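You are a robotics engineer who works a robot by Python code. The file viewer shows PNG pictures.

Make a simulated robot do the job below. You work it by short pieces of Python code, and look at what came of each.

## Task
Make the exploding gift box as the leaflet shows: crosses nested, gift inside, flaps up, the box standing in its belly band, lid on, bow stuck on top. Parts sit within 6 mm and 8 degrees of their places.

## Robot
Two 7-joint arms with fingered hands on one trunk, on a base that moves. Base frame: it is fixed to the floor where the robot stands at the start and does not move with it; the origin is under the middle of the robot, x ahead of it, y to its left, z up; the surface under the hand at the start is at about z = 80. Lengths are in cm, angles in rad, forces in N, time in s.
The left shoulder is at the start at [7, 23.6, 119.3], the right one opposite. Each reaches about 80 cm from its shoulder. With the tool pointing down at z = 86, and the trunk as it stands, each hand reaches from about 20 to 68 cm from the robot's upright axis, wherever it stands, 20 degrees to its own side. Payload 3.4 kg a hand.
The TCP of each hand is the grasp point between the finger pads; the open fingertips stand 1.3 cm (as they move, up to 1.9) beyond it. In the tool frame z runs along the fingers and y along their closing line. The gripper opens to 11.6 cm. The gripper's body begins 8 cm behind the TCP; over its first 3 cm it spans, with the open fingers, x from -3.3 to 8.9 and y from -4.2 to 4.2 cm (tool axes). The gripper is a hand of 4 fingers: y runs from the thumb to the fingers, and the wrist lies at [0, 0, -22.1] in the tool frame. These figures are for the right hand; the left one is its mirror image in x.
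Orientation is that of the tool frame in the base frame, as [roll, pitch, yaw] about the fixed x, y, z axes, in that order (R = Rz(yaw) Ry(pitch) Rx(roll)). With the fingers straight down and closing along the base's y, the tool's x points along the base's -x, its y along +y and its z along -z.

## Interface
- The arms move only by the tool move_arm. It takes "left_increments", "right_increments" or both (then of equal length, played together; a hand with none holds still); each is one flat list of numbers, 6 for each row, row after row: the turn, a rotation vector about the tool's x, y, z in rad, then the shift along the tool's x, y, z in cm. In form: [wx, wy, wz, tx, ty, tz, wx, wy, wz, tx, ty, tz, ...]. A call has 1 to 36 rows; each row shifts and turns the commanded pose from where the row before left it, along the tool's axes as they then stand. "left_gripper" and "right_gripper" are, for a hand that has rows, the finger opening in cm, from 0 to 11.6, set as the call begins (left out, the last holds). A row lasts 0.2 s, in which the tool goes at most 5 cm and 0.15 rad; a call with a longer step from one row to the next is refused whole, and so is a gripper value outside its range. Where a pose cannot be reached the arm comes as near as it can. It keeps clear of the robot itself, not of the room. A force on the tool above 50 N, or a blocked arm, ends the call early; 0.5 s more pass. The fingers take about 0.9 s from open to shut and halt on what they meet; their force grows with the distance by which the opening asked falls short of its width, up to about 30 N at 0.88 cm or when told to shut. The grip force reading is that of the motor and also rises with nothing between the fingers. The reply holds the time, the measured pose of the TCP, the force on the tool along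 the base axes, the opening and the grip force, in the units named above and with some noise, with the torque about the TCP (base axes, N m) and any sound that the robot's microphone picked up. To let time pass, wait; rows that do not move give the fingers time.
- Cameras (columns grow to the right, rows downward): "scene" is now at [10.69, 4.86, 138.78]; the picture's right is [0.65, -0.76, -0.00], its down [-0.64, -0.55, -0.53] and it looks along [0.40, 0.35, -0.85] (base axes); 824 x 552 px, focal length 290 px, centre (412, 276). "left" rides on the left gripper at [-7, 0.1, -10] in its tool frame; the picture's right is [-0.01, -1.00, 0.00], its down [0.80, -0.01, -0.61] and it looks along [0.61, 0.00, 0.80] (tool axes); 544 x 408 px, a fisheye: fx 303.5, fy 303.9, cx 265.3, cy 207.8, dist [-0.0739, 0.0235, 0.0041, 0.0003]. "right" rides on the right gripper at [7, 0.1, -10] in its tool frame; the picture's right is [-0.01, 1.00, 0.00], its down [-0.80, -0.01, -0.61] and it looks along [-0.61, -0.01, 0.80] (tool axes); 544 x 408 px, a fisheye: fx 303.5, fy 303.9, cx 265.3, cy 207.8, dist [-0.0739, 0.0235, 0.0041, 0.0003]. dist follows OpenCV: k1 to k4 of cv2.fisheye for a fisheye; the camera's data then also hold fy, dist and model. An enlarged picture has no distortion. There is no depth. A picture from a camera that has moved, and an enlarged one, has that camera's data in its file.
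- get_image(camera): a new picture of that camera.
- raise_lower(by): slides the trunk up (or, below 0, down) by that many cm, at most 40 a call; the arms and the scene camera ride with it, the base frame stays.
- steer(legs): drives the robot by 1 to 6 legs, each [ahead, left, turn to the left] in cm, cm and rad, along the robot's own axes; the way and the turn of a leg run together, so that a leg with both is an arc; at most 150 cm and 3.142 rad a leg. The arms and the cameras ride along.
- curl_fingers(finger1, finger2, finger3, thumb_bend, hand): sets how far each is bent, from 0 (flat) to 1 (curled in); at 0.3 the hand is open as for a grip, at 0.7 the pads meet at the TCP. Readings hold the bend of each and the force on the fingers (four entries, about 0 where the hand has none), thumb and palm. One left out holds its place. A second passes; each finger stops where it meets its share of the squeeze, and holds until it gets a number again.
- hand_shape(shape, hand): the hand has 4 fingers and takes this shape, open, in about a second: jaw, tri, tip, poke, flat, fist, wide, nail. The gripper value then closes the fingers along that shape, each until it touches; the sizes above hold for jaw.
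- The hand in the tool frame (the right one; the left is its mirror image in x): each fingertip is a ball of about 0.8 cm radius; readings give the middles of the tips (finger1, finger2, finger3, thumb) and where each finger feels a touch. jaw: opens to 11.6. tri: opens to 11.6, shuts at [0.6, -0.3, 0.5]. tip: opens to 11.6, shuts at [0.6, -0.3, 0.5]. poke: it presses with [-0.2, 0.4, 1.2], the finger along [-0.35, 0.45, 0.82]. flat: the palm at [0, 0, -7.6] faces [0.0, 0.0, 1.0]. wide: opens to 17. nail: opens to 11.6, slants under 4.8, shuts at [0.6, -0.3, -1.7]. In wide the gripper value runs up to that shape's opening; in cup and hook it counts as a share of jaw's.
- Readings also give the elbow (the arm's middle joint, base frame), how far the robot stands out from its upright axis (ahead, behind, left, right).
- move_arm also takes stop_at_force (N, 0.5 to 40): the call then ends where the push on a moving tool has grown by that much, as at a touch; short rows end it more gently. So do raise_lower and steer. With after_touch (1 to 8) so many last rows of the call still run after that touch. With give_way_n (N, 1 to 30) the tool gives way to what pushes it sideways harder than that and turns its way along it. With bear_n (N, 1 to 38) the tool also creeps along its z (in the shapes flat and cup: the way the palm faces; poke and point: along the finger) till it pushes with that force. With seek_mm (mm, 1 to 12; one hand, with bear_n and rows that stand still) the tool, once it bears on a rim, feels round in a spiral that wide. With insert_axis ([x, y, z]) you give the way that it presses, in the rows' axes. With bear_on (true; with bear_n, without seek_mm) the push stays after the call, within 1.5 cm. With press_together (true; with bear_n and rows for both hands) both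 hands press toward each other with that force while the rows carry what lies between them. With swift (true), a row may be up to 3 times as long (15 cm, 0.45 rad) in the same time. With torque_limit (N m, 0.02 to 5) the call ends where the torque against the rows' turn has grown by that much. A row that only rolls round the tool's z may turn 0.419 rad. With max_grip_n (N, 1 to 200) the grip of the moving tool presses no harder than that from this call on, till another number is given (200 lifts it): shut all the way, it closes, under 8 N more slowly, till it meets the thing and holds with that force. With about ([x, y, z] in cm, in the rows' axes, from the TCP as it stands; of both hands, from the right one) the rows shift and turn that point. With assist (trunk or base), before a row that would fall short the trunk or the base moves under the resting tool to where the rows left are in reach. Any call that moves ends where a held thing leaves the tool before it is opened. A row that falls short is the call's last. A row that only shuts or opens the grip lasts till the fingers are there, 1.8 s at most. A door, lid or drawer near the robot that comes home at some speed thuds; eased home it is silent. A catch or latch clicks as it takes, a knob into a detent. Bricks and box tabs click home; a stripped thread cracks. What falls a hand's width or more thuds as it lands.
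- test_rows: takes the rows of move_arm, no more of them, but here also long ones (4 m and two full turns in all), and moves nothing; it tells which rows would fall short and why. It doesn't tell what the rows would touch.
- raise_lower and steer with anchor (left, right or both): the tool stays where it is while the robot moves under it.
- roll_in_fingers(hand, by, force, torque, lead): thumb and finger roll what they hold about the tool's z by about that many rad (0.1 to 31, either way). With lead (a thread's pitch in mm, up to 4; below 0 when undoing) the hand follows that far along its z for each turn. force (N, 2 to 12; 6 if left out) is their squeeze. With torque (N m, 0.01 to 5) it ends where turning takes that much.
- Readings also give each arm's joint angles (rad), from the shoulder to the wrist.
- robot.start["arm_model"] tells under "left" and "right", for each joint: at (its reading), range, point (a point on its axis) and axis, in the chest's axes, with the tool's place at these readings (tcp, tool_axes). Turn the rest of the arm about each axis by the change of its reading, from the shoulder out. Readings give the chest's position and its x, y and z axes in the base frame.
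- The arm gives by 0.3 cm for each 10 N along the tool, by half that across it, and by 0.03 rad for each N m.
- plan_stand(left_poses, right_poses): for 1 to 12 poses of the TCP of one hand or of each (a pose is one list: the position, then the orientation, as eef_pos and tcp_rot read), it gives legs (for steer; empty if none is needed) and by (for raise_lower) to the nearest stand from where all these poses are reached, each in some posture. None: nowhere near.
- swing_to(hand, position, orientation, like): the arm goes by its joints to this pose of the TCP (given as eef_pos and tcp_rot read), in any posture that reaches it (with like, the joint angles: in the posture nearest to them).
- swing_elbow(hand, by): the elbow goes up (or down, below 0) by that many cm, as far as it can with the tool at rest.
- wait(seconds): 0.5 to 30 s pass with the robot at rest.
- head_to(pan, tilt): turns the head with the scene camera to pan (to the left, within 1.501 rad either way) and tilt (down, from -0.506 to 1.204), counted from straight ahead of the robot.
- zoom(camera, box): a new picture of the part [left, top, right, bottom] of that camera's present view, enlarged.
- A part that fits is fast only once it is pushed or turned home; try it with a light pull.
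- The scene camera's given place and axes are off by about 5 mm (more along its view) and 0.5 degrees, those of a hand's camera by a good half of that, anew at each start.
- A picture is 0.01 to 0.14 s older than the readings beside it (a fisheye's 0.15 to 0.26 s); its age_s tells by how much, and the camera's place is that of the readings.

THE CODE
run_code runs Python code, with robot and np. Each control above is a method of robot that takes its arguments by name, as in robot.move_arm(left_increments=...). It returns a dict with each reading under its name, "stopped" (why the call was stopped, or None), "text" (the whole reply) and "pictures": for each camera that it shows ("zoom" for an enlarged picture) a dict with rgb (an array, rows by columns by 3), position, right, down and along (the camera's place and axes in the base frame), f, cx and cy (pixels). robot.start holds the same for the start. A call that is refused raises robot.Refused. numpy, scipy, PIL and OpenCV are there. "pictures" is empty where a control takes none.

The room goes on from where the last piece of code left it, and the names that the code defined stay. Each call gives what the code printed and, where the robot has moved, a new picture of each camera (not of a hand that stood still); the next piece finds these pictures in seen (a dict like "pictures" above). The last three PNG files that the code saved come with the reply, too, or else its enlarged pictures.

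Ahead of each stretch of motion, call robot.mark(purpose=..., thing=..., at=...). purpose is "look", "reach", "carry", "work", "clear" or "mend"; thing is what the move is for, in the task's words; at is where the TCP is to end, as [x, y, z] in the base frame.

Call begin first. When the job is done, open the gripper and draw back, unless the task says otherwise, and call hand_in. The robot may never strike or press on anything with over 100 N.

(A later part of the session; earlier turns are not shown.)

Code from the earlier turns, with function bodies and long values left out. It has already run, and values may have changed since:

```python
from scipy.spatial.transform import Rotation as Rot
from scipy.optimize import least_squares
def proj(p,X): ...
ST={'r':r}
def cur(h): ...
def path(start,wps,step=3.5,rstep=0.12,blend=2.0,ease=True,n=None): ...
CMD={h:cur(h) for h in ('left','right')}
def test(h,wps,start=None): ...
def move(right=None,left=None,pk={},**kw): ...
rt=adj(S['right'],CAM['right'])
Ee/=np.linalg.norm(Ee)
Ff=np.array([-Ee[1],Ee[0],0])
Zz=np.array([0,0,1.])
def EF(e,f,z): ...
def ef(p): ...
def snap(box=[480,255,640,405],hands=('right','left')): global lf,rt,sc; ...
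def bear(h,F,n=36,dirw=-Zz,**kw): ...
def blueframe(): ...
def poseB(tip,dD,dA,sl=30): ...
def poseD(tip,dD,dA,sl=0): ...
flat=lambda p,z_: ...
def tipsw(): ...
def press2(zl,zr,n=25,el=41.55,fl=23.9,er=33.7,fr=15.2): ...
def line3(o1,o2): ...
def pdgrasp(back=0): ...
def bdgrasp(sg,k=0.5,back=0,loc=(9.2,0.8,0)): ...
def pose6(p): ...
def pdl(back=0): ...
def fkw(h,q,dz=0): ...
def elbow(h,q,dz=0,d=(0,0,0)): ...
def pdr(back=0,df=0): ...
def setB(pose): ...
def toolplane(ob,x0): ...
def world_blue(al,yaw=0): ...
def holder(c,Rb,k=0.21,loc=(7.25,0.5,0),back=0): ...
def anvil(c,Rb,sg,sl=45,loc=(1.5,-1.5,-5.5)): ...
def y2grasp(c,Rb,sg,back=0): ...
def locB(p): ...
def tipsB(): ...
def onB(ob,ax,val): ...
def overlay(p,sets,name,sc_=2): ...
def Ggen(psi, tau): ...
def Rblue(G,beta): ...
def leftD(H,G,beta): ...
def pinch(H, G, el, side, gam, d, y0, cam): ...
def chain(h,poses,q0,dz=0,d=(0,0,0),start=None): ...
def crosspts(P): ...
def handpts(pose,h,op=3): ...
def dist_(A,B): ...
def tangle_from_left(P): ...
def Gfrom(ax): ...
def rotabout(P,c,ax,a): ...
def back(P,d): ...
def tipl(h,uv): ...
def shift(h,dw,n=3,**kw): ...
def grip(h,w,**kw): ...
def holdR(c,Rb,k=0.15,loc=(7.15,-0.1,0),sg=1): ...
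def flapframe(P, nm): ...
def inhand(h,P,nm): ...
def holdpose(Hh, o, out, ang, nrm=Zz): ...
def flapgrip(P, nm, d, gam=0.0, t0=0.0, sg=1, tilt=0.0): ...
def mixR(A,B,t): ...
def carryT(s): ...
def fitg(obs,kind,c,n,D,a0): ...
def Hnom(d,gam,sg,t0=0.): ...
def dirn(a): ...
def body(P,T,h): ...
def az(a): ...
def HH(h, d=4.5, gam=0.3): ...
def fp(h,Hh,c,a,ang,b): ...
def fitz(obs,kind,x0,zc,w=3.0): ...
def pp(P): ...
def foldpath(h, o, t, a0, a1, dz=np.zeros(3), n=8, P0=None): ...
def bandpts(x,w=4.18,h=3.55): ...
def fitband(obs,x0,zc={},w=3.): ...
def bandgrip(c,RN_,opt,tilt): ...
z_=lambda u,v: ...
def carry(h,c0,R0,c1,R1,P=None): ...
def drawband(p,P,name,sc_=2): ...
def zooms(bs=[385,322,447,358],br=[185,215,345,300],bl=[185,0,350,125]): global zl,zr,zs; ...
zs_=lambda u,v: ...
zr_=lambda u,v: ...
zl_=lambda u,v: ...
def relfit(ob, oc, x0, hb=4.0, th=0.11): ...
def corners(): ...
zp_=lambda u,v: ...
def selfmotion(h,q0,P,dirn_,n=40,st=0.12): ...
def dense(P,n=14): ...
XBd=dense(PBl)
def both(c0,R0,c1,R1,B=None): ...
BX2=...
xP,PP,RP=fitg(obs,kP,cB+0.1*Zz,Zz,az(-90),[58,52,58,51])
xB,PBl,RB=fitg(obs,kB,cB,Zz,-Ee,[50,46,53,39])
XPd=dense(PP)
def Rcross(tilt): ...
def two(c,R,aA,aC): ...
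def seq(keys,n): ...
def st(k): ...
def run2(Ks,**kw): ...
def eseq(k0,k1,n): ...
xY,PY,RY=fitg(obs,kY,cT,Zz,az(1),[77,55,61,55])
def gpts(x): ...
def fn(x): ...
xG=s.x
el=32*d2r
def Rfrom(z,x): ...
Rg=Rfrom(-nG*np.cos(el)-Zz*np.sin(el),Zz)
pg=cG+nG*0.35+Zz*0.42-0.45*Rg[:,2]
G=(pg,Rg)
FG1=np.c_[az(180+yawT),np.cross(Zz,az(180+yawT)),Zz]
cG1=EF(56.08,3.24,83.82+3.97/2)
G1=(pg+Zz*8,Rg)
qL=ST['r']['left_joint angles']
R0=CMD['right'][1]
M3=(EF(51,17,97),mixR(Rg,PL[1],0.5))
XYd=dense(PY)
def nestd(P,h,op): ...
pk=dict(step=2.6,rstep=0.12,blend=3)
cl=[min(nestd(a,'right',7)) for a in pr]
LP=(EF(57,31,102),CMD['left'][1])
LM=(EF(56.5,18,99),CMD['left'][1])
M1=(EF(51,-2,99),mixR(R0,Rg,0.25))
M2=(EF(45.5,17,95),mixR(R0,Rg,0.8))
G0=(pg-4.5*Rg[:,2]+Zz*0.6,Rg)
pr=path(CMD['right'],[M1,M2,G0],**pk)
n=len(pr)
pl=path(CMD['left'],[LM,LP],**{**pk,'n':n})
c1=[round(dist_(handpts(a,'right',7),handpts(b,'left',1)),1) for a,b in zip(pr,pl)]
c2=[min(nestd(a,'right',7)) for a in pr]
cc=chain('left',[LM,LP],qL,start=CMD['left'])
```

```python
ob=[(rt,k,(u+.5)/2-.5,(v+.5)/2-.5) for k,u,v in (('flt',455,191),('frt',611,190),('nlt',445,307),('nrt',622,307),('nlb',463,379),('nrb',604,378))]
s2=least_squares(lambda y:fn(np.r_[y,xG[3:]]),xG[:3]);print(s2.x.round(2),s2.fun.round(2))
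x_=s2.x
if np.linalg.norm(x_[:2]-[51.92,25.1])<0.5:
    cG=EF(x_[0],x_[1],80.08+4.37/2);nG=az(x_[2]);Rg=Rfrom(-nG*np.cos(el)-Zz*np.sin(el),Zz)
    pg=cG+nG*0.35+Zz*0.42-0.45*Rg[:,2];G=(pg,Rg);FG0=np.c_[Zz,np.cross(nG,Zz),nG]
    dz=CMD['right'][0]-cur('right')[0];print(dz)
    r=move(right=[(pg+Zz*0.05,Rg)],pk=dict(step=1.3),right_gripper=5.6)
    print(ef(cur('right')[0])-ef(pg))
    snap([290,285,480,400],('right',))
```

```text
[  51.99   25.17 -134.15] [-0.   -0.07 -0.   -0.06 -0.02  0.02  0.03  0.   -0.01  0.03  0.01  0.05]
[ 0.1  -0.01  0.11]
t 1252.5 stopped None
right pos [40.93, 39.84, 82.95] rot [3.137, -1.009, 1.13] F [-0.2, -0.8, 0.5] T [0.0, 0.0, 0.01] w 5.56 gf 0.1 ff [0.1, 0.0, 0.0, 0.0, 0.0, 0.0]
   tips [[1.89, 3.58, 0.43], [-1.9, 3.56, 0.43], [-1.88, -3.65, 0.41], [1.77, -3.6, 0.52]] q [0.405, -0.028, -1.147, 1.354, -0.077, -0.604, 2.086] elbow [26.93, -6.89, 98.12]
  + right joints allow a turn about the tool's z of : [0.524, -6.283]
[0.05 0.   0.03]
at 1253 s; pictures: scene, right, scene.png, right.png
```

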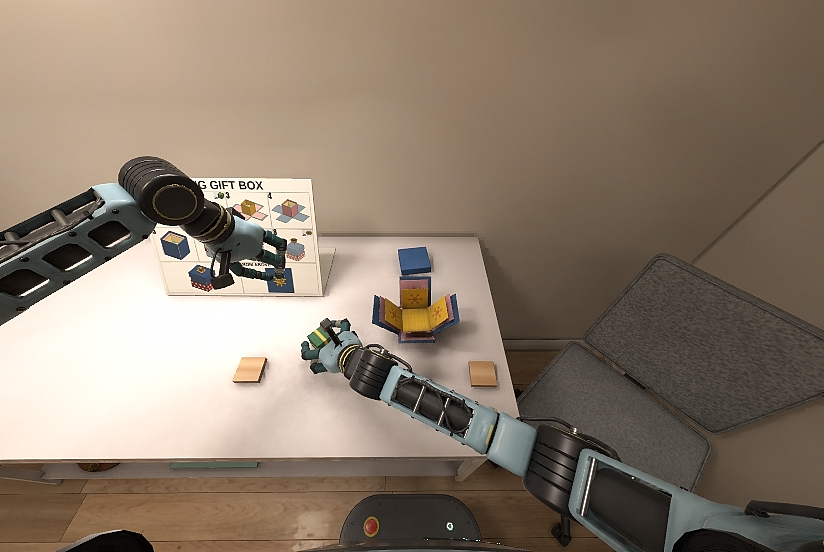

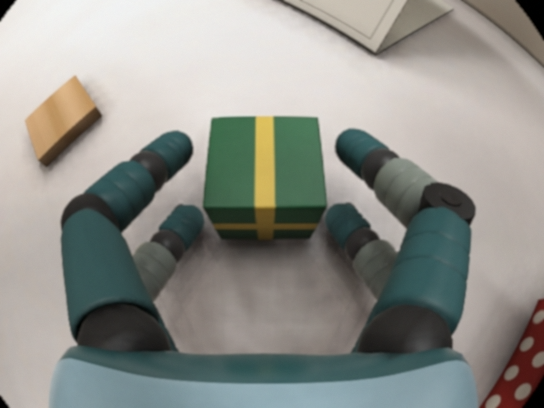

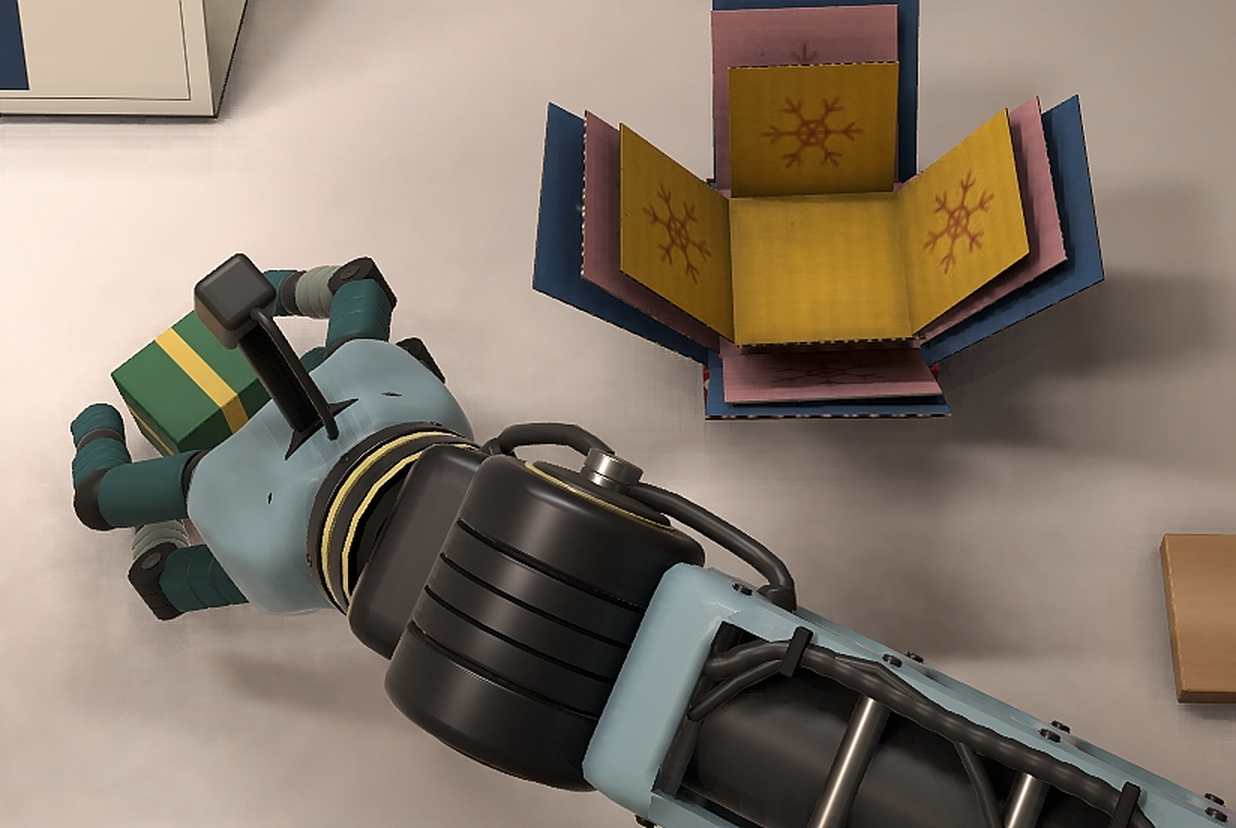

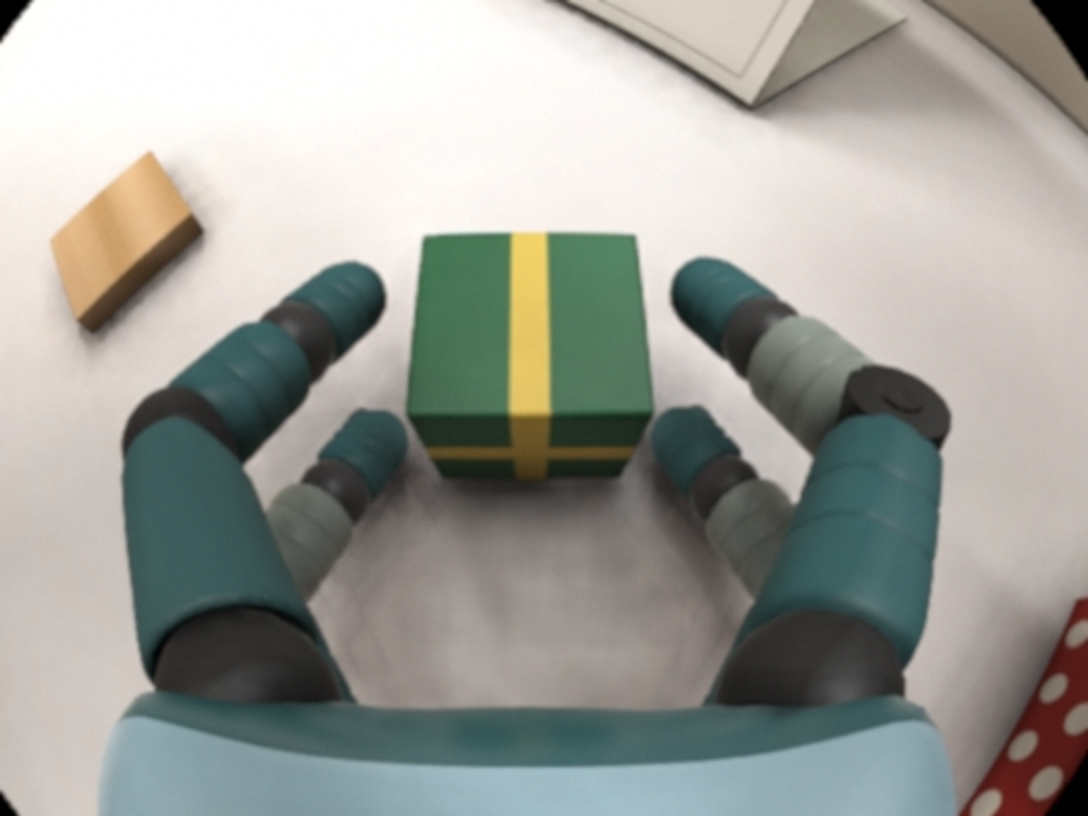

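```python
r=grip('right',0,max_grip_n=7.5)
print(r['right_fingertips'],r.get('right_touch'))
p,R=cur('right')
for t_ in r.get('right_touch',[]):
    if t_ is not None and len(t_)==3: print((FG0.T@(p+R@np.array(t_)-cG)).round(2))
snap([290,285,480,400],('right',))
```

```text
right w 4.01 [6.4, 6.4, 5.9, 0.0, 6.6, 0.0] F [1.2, -0.2, 1.2] None
[[1.88, 2.77, 0.41], [-1.86, 2.88, 0.55], [-1.9, -2.84, 0.39], [2.0, -2.81, 0.41]] [[1.91, 2.3, 0.44], [-1.91, 2.16, 0.46], [-1.89, -2.19, 0.4], [1.9, -2.22, 0.38]]
[ 2.07 -2.32 -0.69]
[-1.17 -2.19  1.32]
[-1.13  2.16  1.36]
[ 2.09  2.2  -0.64]
at 1254 s; pictures: scene, right, scene.png, right.png
```

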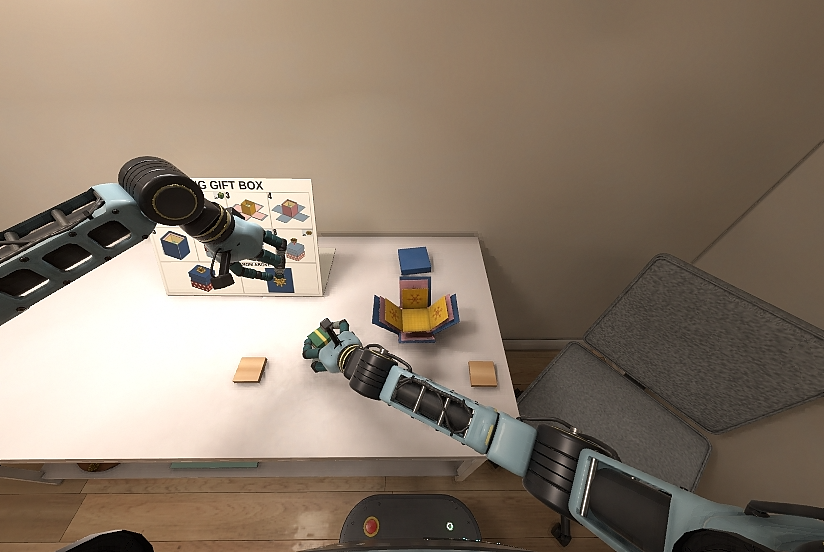

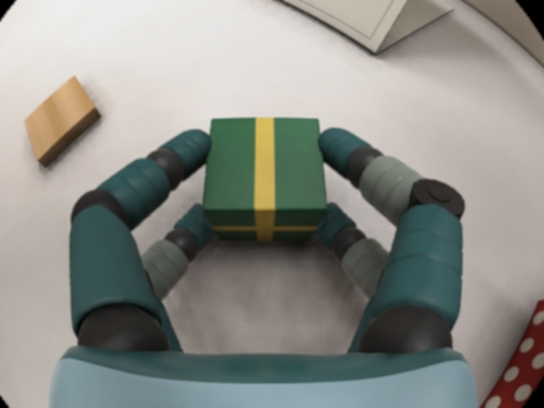

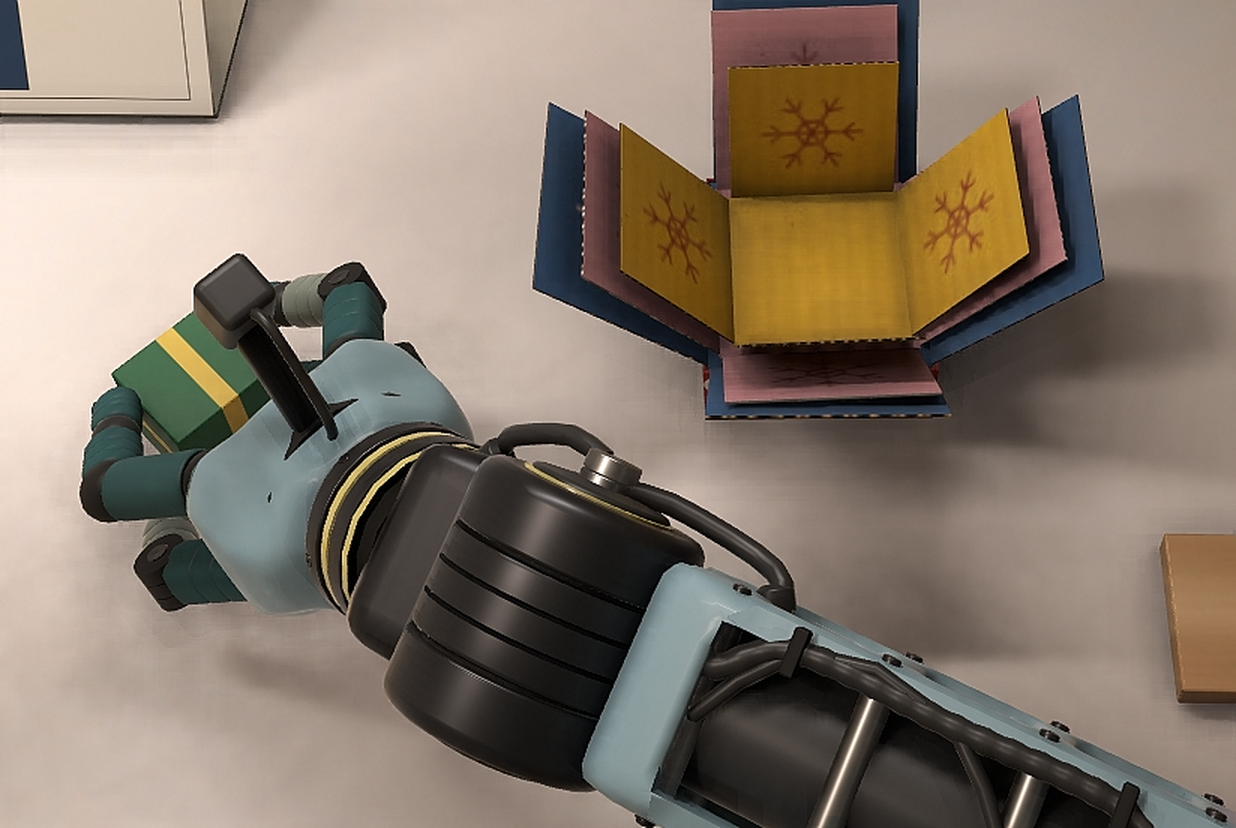

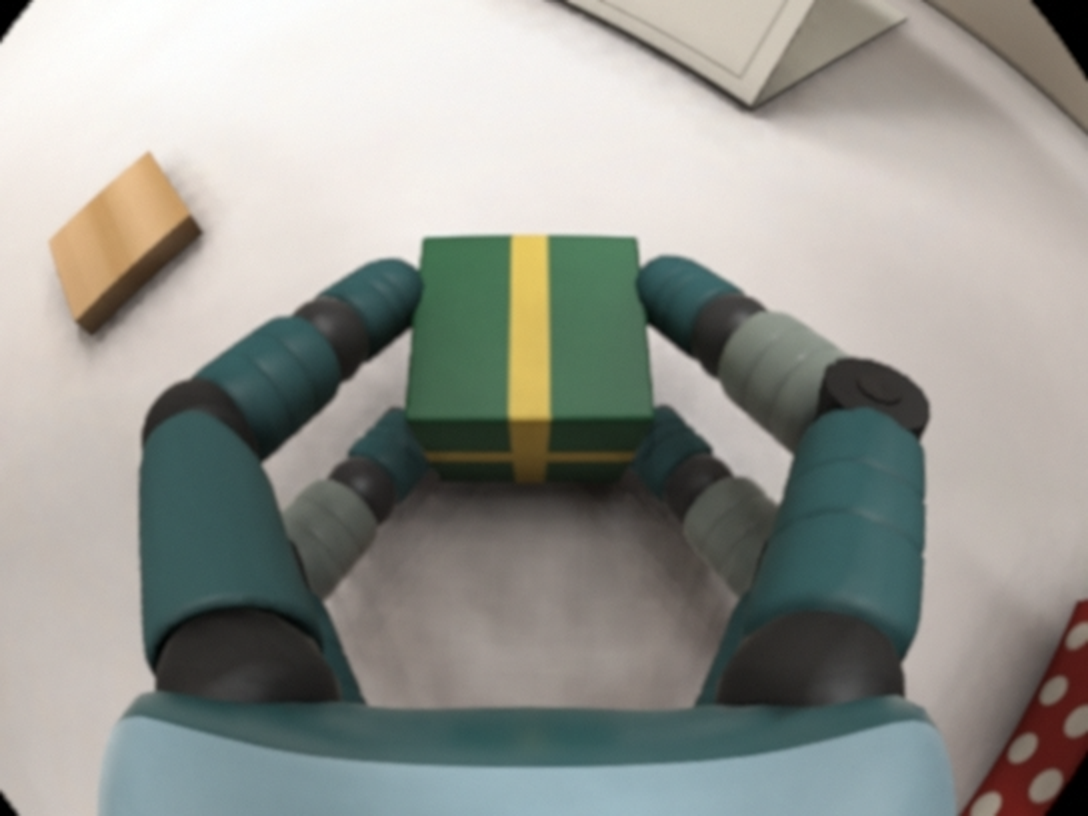

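```python
Gc=cur('right')
PL=carry('right',cG,FG0,cG1,FG1,P=Gc)
G1=(Gc[0]+Zz*7-Ee*0.5,mixR(Gc[1],PL[1],0.05));M3=(EF(51.5,17,97.5),mixR(Gc[1],PL[1],0.55));PL0=(PL[0]+Zz*9.5-Ee*1.0,PL[1]);PL1=(PL[0]+Zz*2.5-Ee*0.2,PL[1])
pk=dict(step=2.4,rstep=0.12,blend=2.5)
pr=path(CMD['right'],[G1,M3,PL0,PL1],**pk)
gl=np.array([[a,b,c] for a in np.linspace(-2.18,2.18,5) for b in np.linspace(-2.18,2.18,5) for c in np.linspace(-1.98,1.98,5)])
gw=cG+gl@FG0.T;gt=(gw-Gc[0])@Gc[1]
def giftd(P): 
    w=(P[0]+gt@P[1].T,np.zeros(len(gt)));return round(min(dist_(w,X) for X in (XYd,XPd,XBd)),1)
c2=[min(nestd(a,'right',4.3)) for a in pr];c3=[giftd(a) for a in pr];c1=[round(dist_(handpts(a,'right',4.3),handpts(cur('left'),'left',1)),1) for a in pr]
print(len(pr),c2,c3,min(c1));test('right',[G1,M3,PL0,PL1])
if min(c2)>0.9 and min(c3)>1.0 and min(c1)>3:
    robot.mark(purpose='carry',thing='gift',at=[float(v) for v in PL[0]])
    r=move(right=[G1,M3,PL0,PL1],pk=pk)
    robot.wait(seconds=0.5)
    snap(BX2,('right','left'))
```

```text
28 [4.49, 3.79, 4.2, 4.65, 5.11, 5.74, 6.35, 6.78, 6.82, 6.17, 5.73, 5.58, 5.74, 6.02, 5.7, 5.36, 5.45, 5.21, 5.22, 4.9, 4.85, 4.98, 5.19, 4.96, 3.89, 2.74, 1.99, 1.66] [9.5, 9.1, 8.9, 8.3, 7.6, 6.9, 6.5, 6.4, 6.1, 5.7, 5.5, 5.6, 5.7, 5.4, 4.8, 4.3, 3.5, 3.5, 4.1, 4.5, 4.6, 4.7, 4.9, 4.3, 3.3, 2.5, 1.9, 1.7] 6.5
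every row is in reach
right fingertips at the last pose, as now bent (base frame): [[48.9, 23.0, 87.6], [52.0, 24.1, 89.5], [53.8, 18.8, 89.6], [50.8, 17.7, 87.6]]
t 1260.0 stopped None
right pos [51.2, 20.81, 89.02] rot [-3.139, 0.568, -2.799] F [-0.1, -0.6, -0.3] T [0.02, 0.0, 0.02] w 4.01 gf 7.1 ff [6.5, 6.3, 6.4, 0.1, 6.6, 0.0]
   tips [[1.88, 2.77, 0.41], [-1.87, 2.77, 0.36], [-1.9, -2.84, 0.39], [1.87, -2.79, 0.41]] q [1.344, 0.346, -1.799, 1.773, 0.703, -1.297, 0.033] elbow [43.3, -12.35, 116.02]
  + right_touch : [[1.95, 2.16, 0.36], [-1.94, 2.14, 0.55], [-1.92, -2.23, 0.43], [1.9, -2.14, 0.44]]
  + right joints allow a turn about the tool's z of : [4.014, -3.491]
at 1261 s; pictures: scene, right, scene.png, right.png, left.png
```

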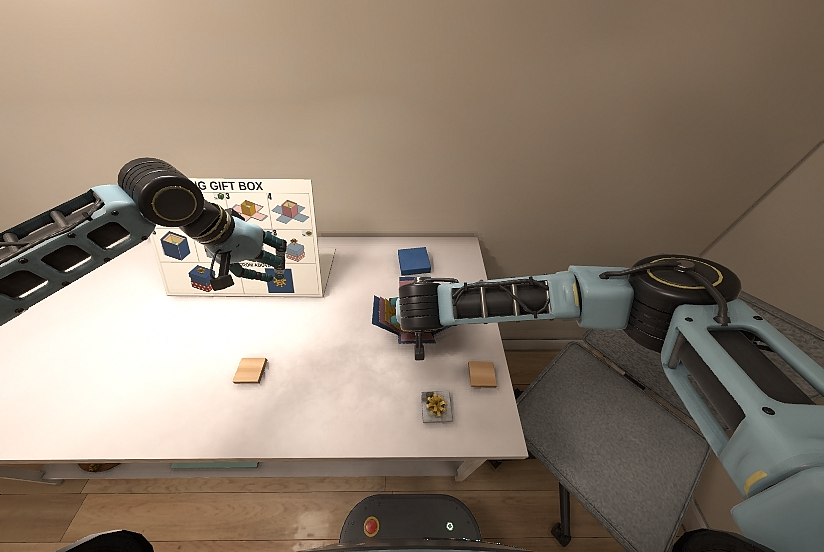

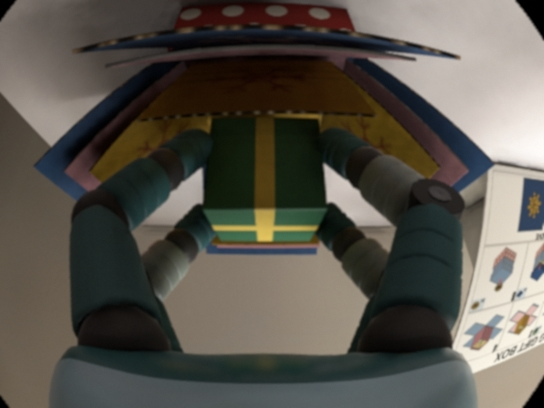

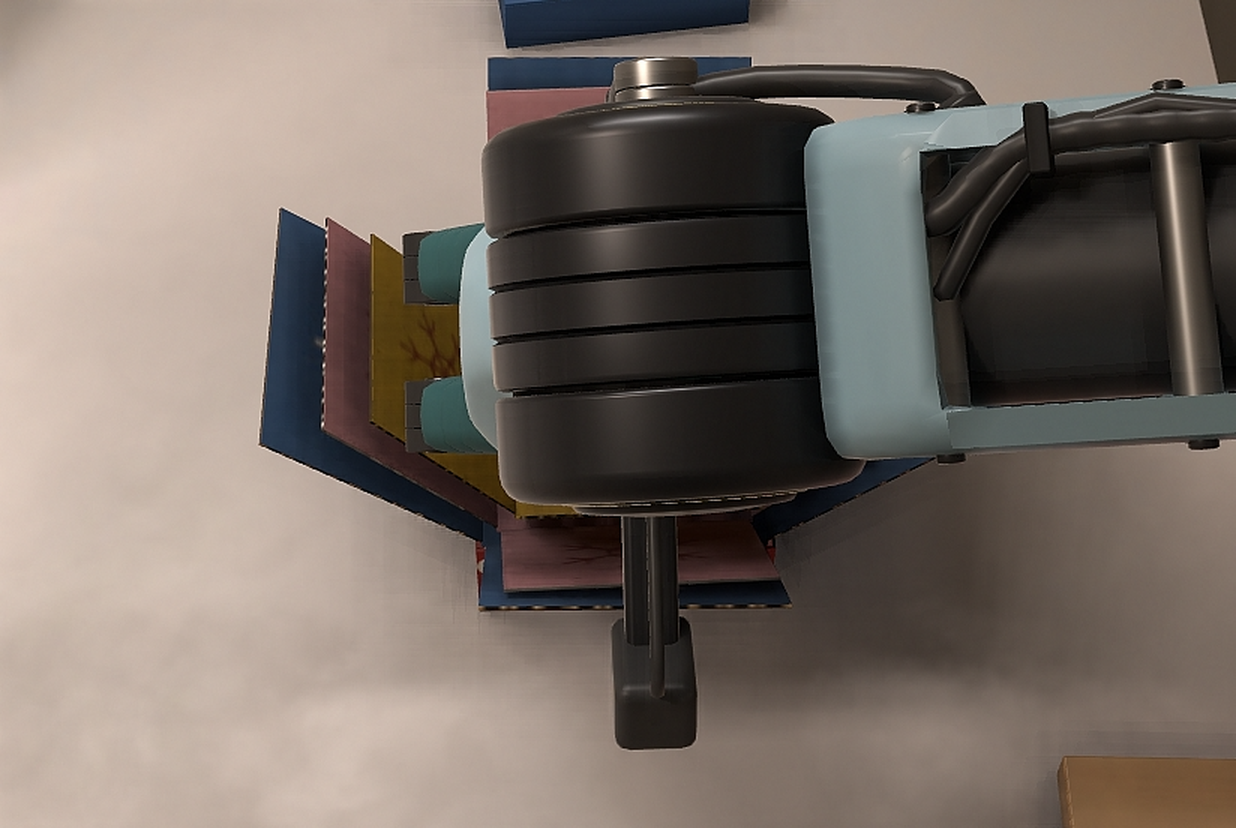

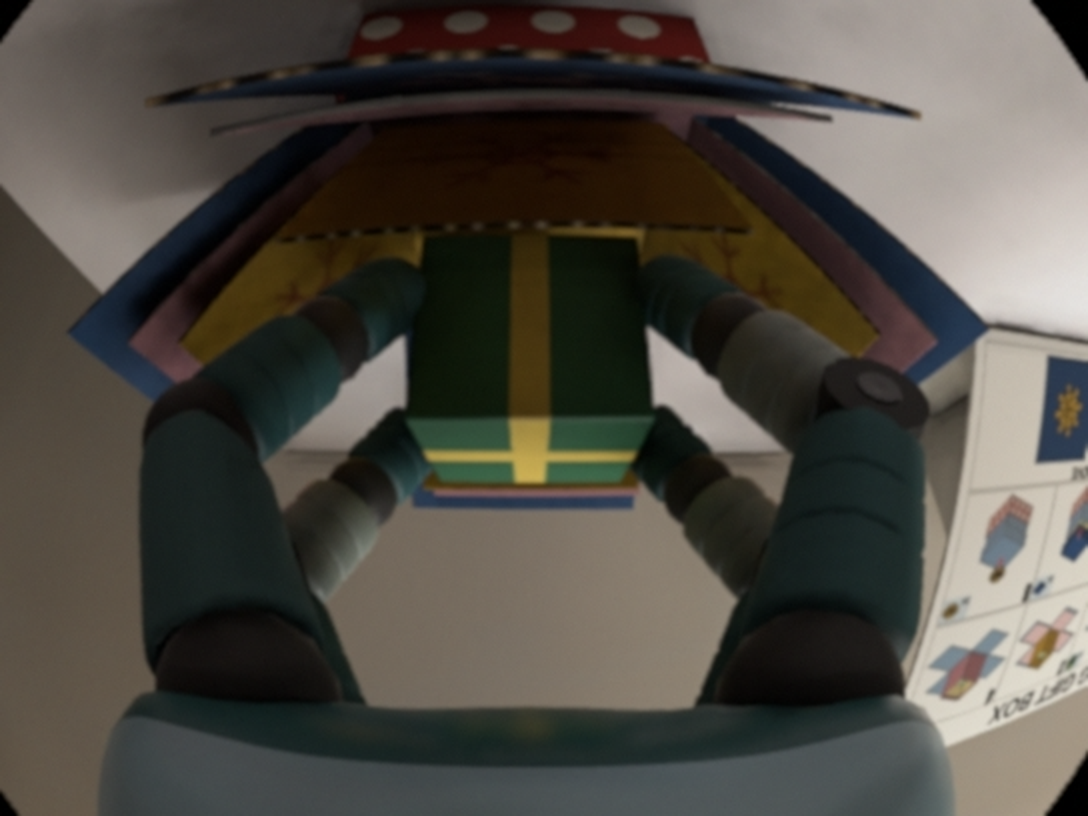

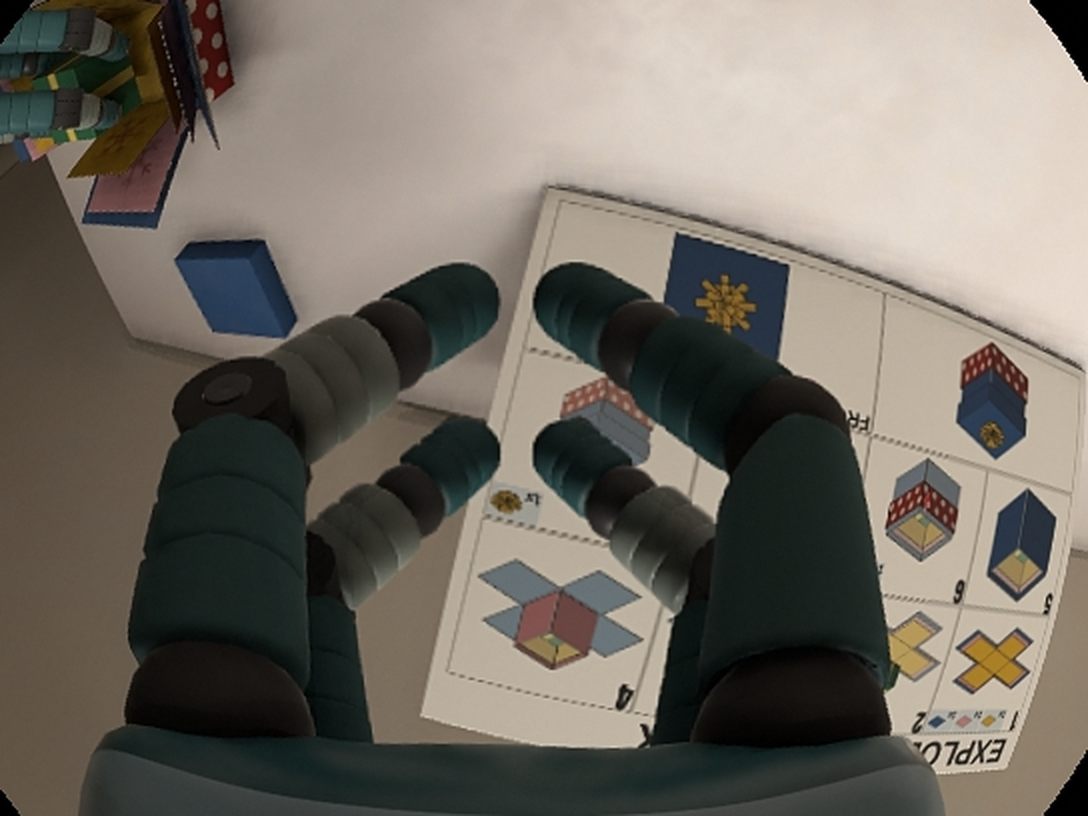

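```python
def gbox(x):
    R=Rot.from_rotvec(x[3:6]).as_matrix()
    return {a+b+c:x[:3]+R@np.array([sa*2.185,sb*2.185,sc_*1.985]) for a,sa in (('f',1),('n',-1)) for b,sb in (('l',1),('r',-1)) for c,sc_ in (('t',1),('b',-1))}
og=[('nrb',422,238),('nlb',638,238),('nrt',406,417),('nlt',655,417),('frt',440,481),('flt',620,482)]
def fg(x,cam,og):
    P=gbox(x);return np.concatenate([(np.array(proj(cam,P[k])).ravel()-[(u+.5)/2-.5,(v+.5)/2-.5])/cam['f']*np.linalg.norm(P[k]-cam['position']) for k,u,v in og])
Rn=np.c_[az(1),az(91),Zz]
s=least_squares(fg,np.r_[cG1+2.5*Zz,Rot.from_matrix(Rn).as_rotvec()],args=(rt,og));xg=s.x;Rgf=Rot.from_rotvec(xg[3:]).as_matrix()
print('gift',ef(xg[:3]).round(2),'x',ef(Rgf[:,0]).round(3),'n',ef(Rgf[:,2]).round(3),s.fun.round(2))
print('by grip',ef(cur('right')[0]+cur('right')[1]@(Gc[1].T@(cG-Gc[0]))).round(2))
# nest in the same picture: shift only
def near(P,d,u,v):
    k=min(P,key=lambda k:np.linalg.norm(np.array(proj(rt,P[k]+d)).ravel()-[(u+.5)/2-.5,(v+.5)/2-.5]));return P[k]
pts=[(PBl,146,103),(PBl,922,116),(PBl,68,332),(PBl,987,327),(PBl,413,506),(PBl,634,507),(PP,211,132),(PP,833,120),(PY,278,240),(PY,752,232),(PY,178,341),(PY,880,333)]
Q=[(near(P,0,u,v),u,v) for P,u,v in pts]
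f2=lambda d:np.concatenate([(np.array(proj(rt,q+d)).ravel()-[(u+.5)/2-.5,(v+.5)/2-.5])/rt['f']*np.linalg.norm(q-rt['position']) for q,u,v in Q])
s=least_squares(f2,np.zeros(3),loss='soft_l1',f_scale=0.05);dN=s.x;print('nest shift',ef(dN).round(2),s.fun.round(2))
```

```text
gift [55.96  3.24 88.29] x [1.   0.01 0.02] n [-0.02 -0.    1.  ] [ 0.04 -0.02 -0.03 -0.02 -0.01  0.01 -0.    0.01  0.    0.02 -0.   -0.01]
by grip [55.86  3.31 88.33]
nest shift [-0.05 -0.04 -0.01] [ 0.02  0.01 -0.06  0.02  0.03 -0.09  0.13 -0.15  0.09 -0.14 -0.07 -0.06 -0.06  0.17  0.01  0.12 -0.06  0.02  0.08 -0.   -0.1   0.03  0.04  0.02]
at 1261 s; pictures: none, as the robot has not moved
```

```python
p,R=CMD['right']
robot.mark(purpose='carry',thing='gift',at=[float(v) for v in PL[0]])
r=move(right=[(p+0.07*Ee-0.05*Ff-2.62*Zz,R)],pk=dict(step=0.35,ease=True),stop_at_force=2.0)
r=robot.wait(seconds=0.5);ST['r']=r;print(r['right_mean force'],ef(cur('right')[0]).round(2),ef(PL[0]).round(2))
snap(BX2,('right','left'))
```

```text
t 1263.1 stopped None
right pos [51.32, 20.8, 86.41] rot [-3.139, 0.568, -2.799] F [0.0, 0.2, -0.5] T [-0.02, -0.02, 0.04] w 3.98 gf 7.1 ff [6.2, 6.5, 6.6, 0.0, 6.4, 0.0]
   tips [[1.88, 2.77, 0.41], [-1.87, 2.77, 0.36], [-1.9, -2.84, 0.39], [1.81, -2.81, 0.48]] q [1.297, 0.33, -1.826, 1.719, 0.653, -1.255, 0.044] elbow [42.91, -12.27, 114.74]
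  + right_touch : [[1.9, 2.23, 0.36], [-1.93, 2.17, 0.33], [-1.94, -2.2, 0.42], [1.72, -2.22, 0.52]]
  + right joints allow a turn about the tool's z of : [4.014, -3.491]
[-0.15, -0.01, -0.2] [55.27  3.26 86.4 ] [55.39  3.25 86.5 ]
at 1265 s; pictures: scene, right, scene.png, right.png, left.png
```

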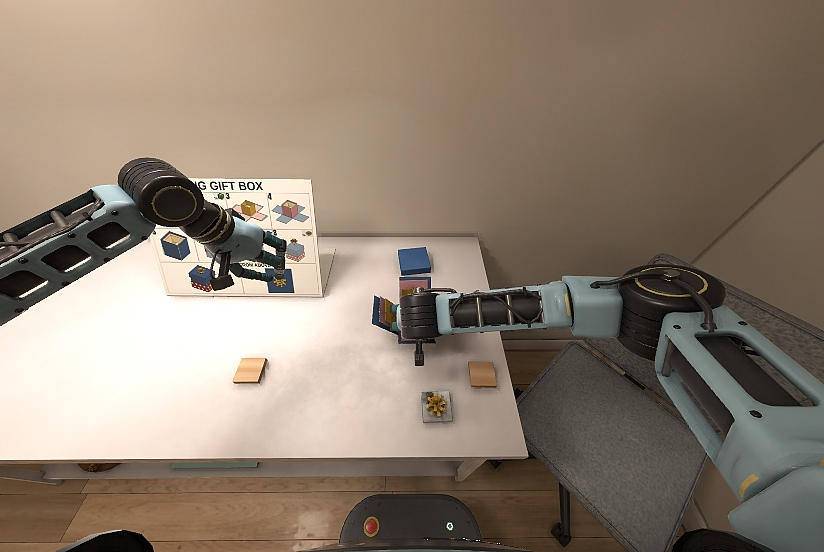

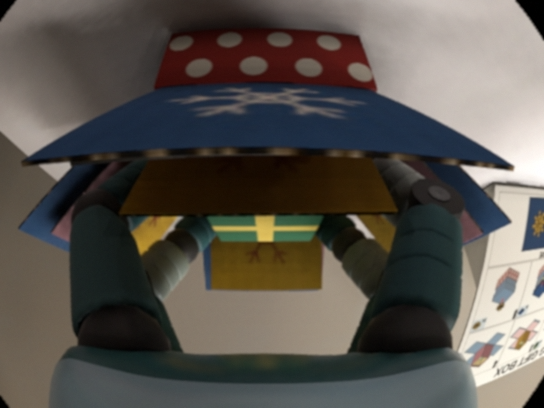

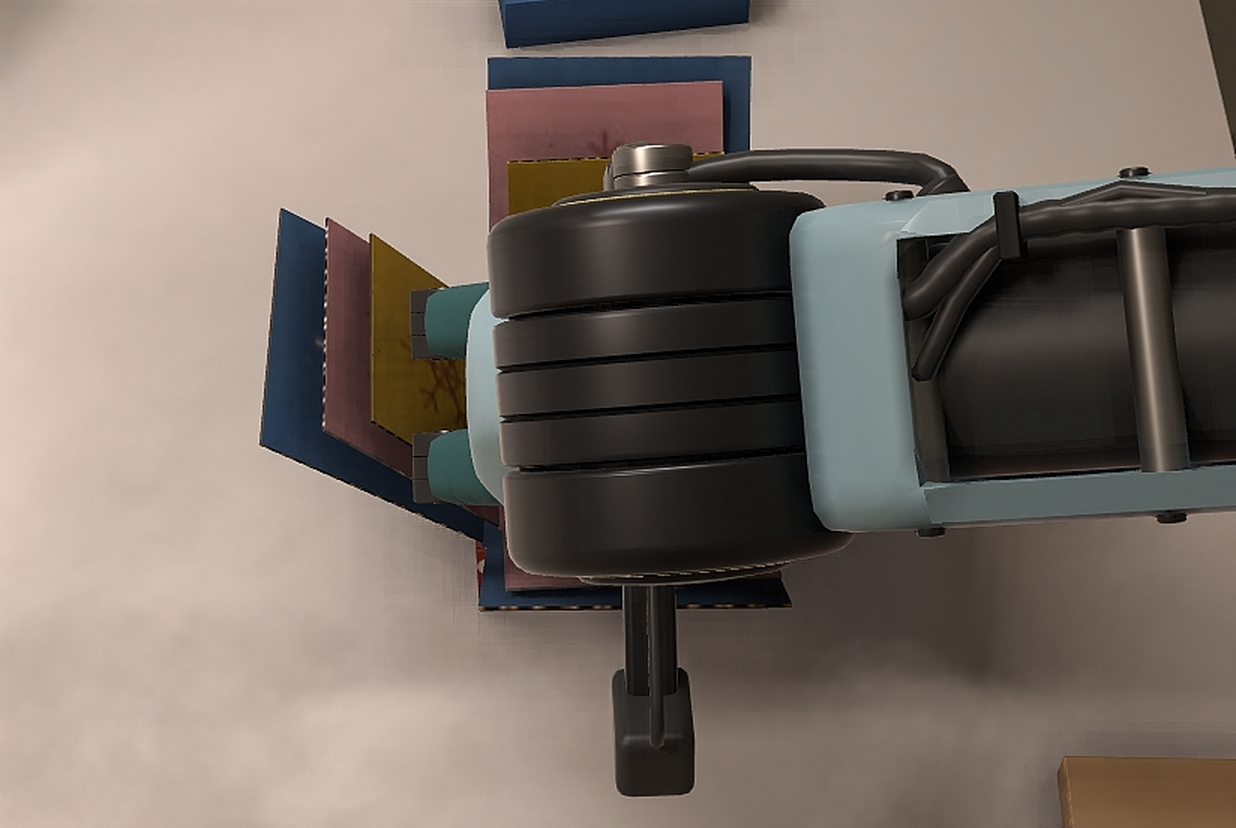

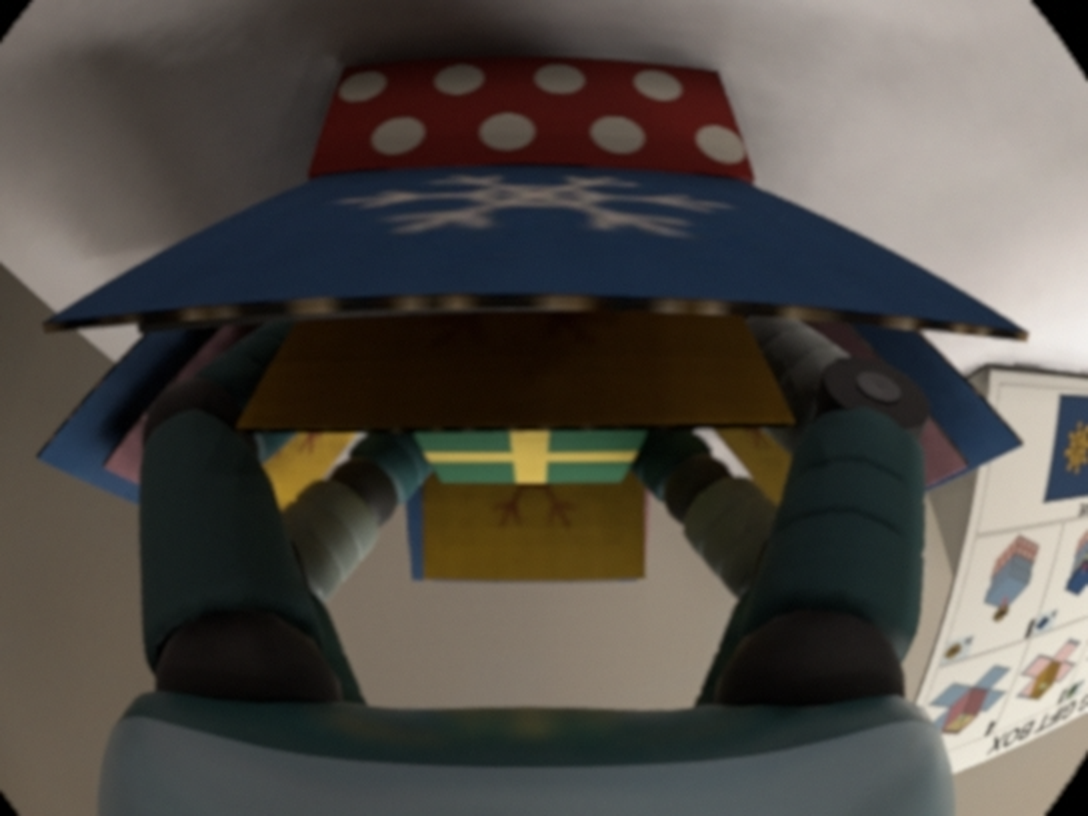

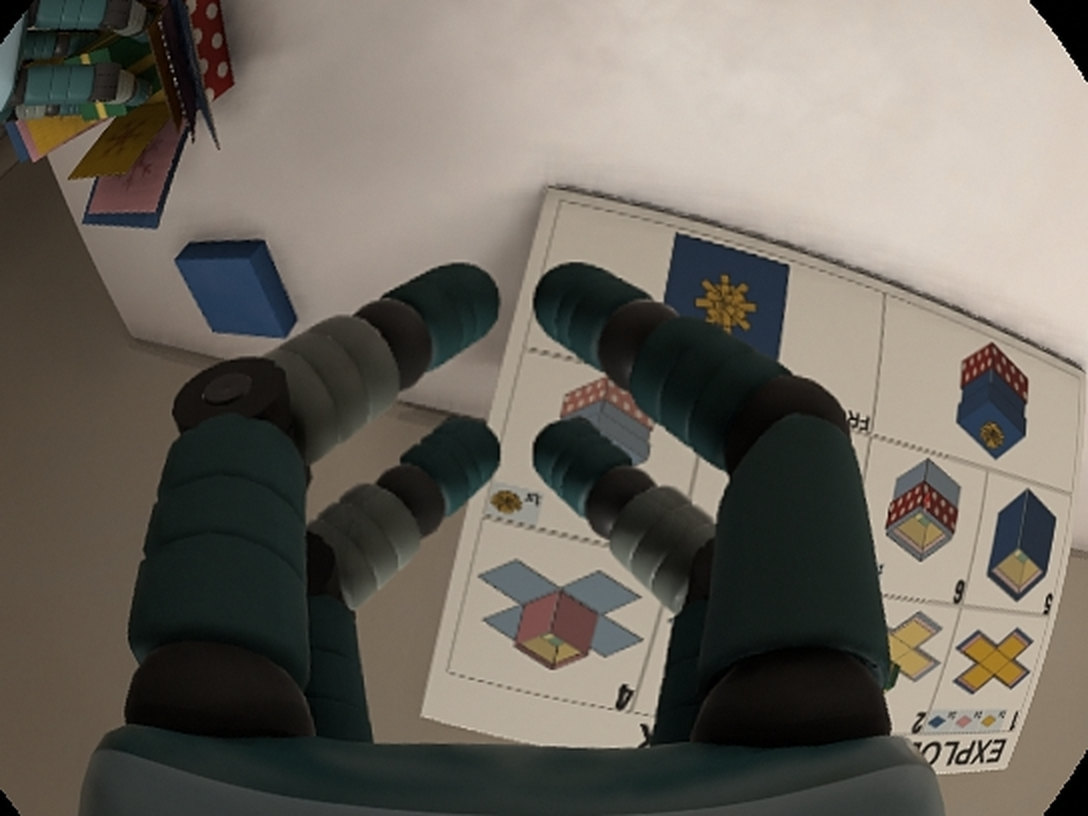

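```python
r=bear('right',2,n=6)
print(r['right_finger forces'],r['right_force'],r['right_torque'])
snap(BX2,('right',))
```

```text
t 1266.2 None ef [55.09  3.3  86.32] F [0.48, -0.12, 1.46] ff [6.7, 6.6, 6.7, 0.0, 6.7, 0.0] otherF [0.14, 0.05, -0.19]
[6.7, 6.6, 6.7, 0.0, 6.7, 0.0] [-0.4, -0.4, 3.1] [-0.05, 0.02, 0.0]
at 1266 s; pictures: scene, scene.png, right.png
```

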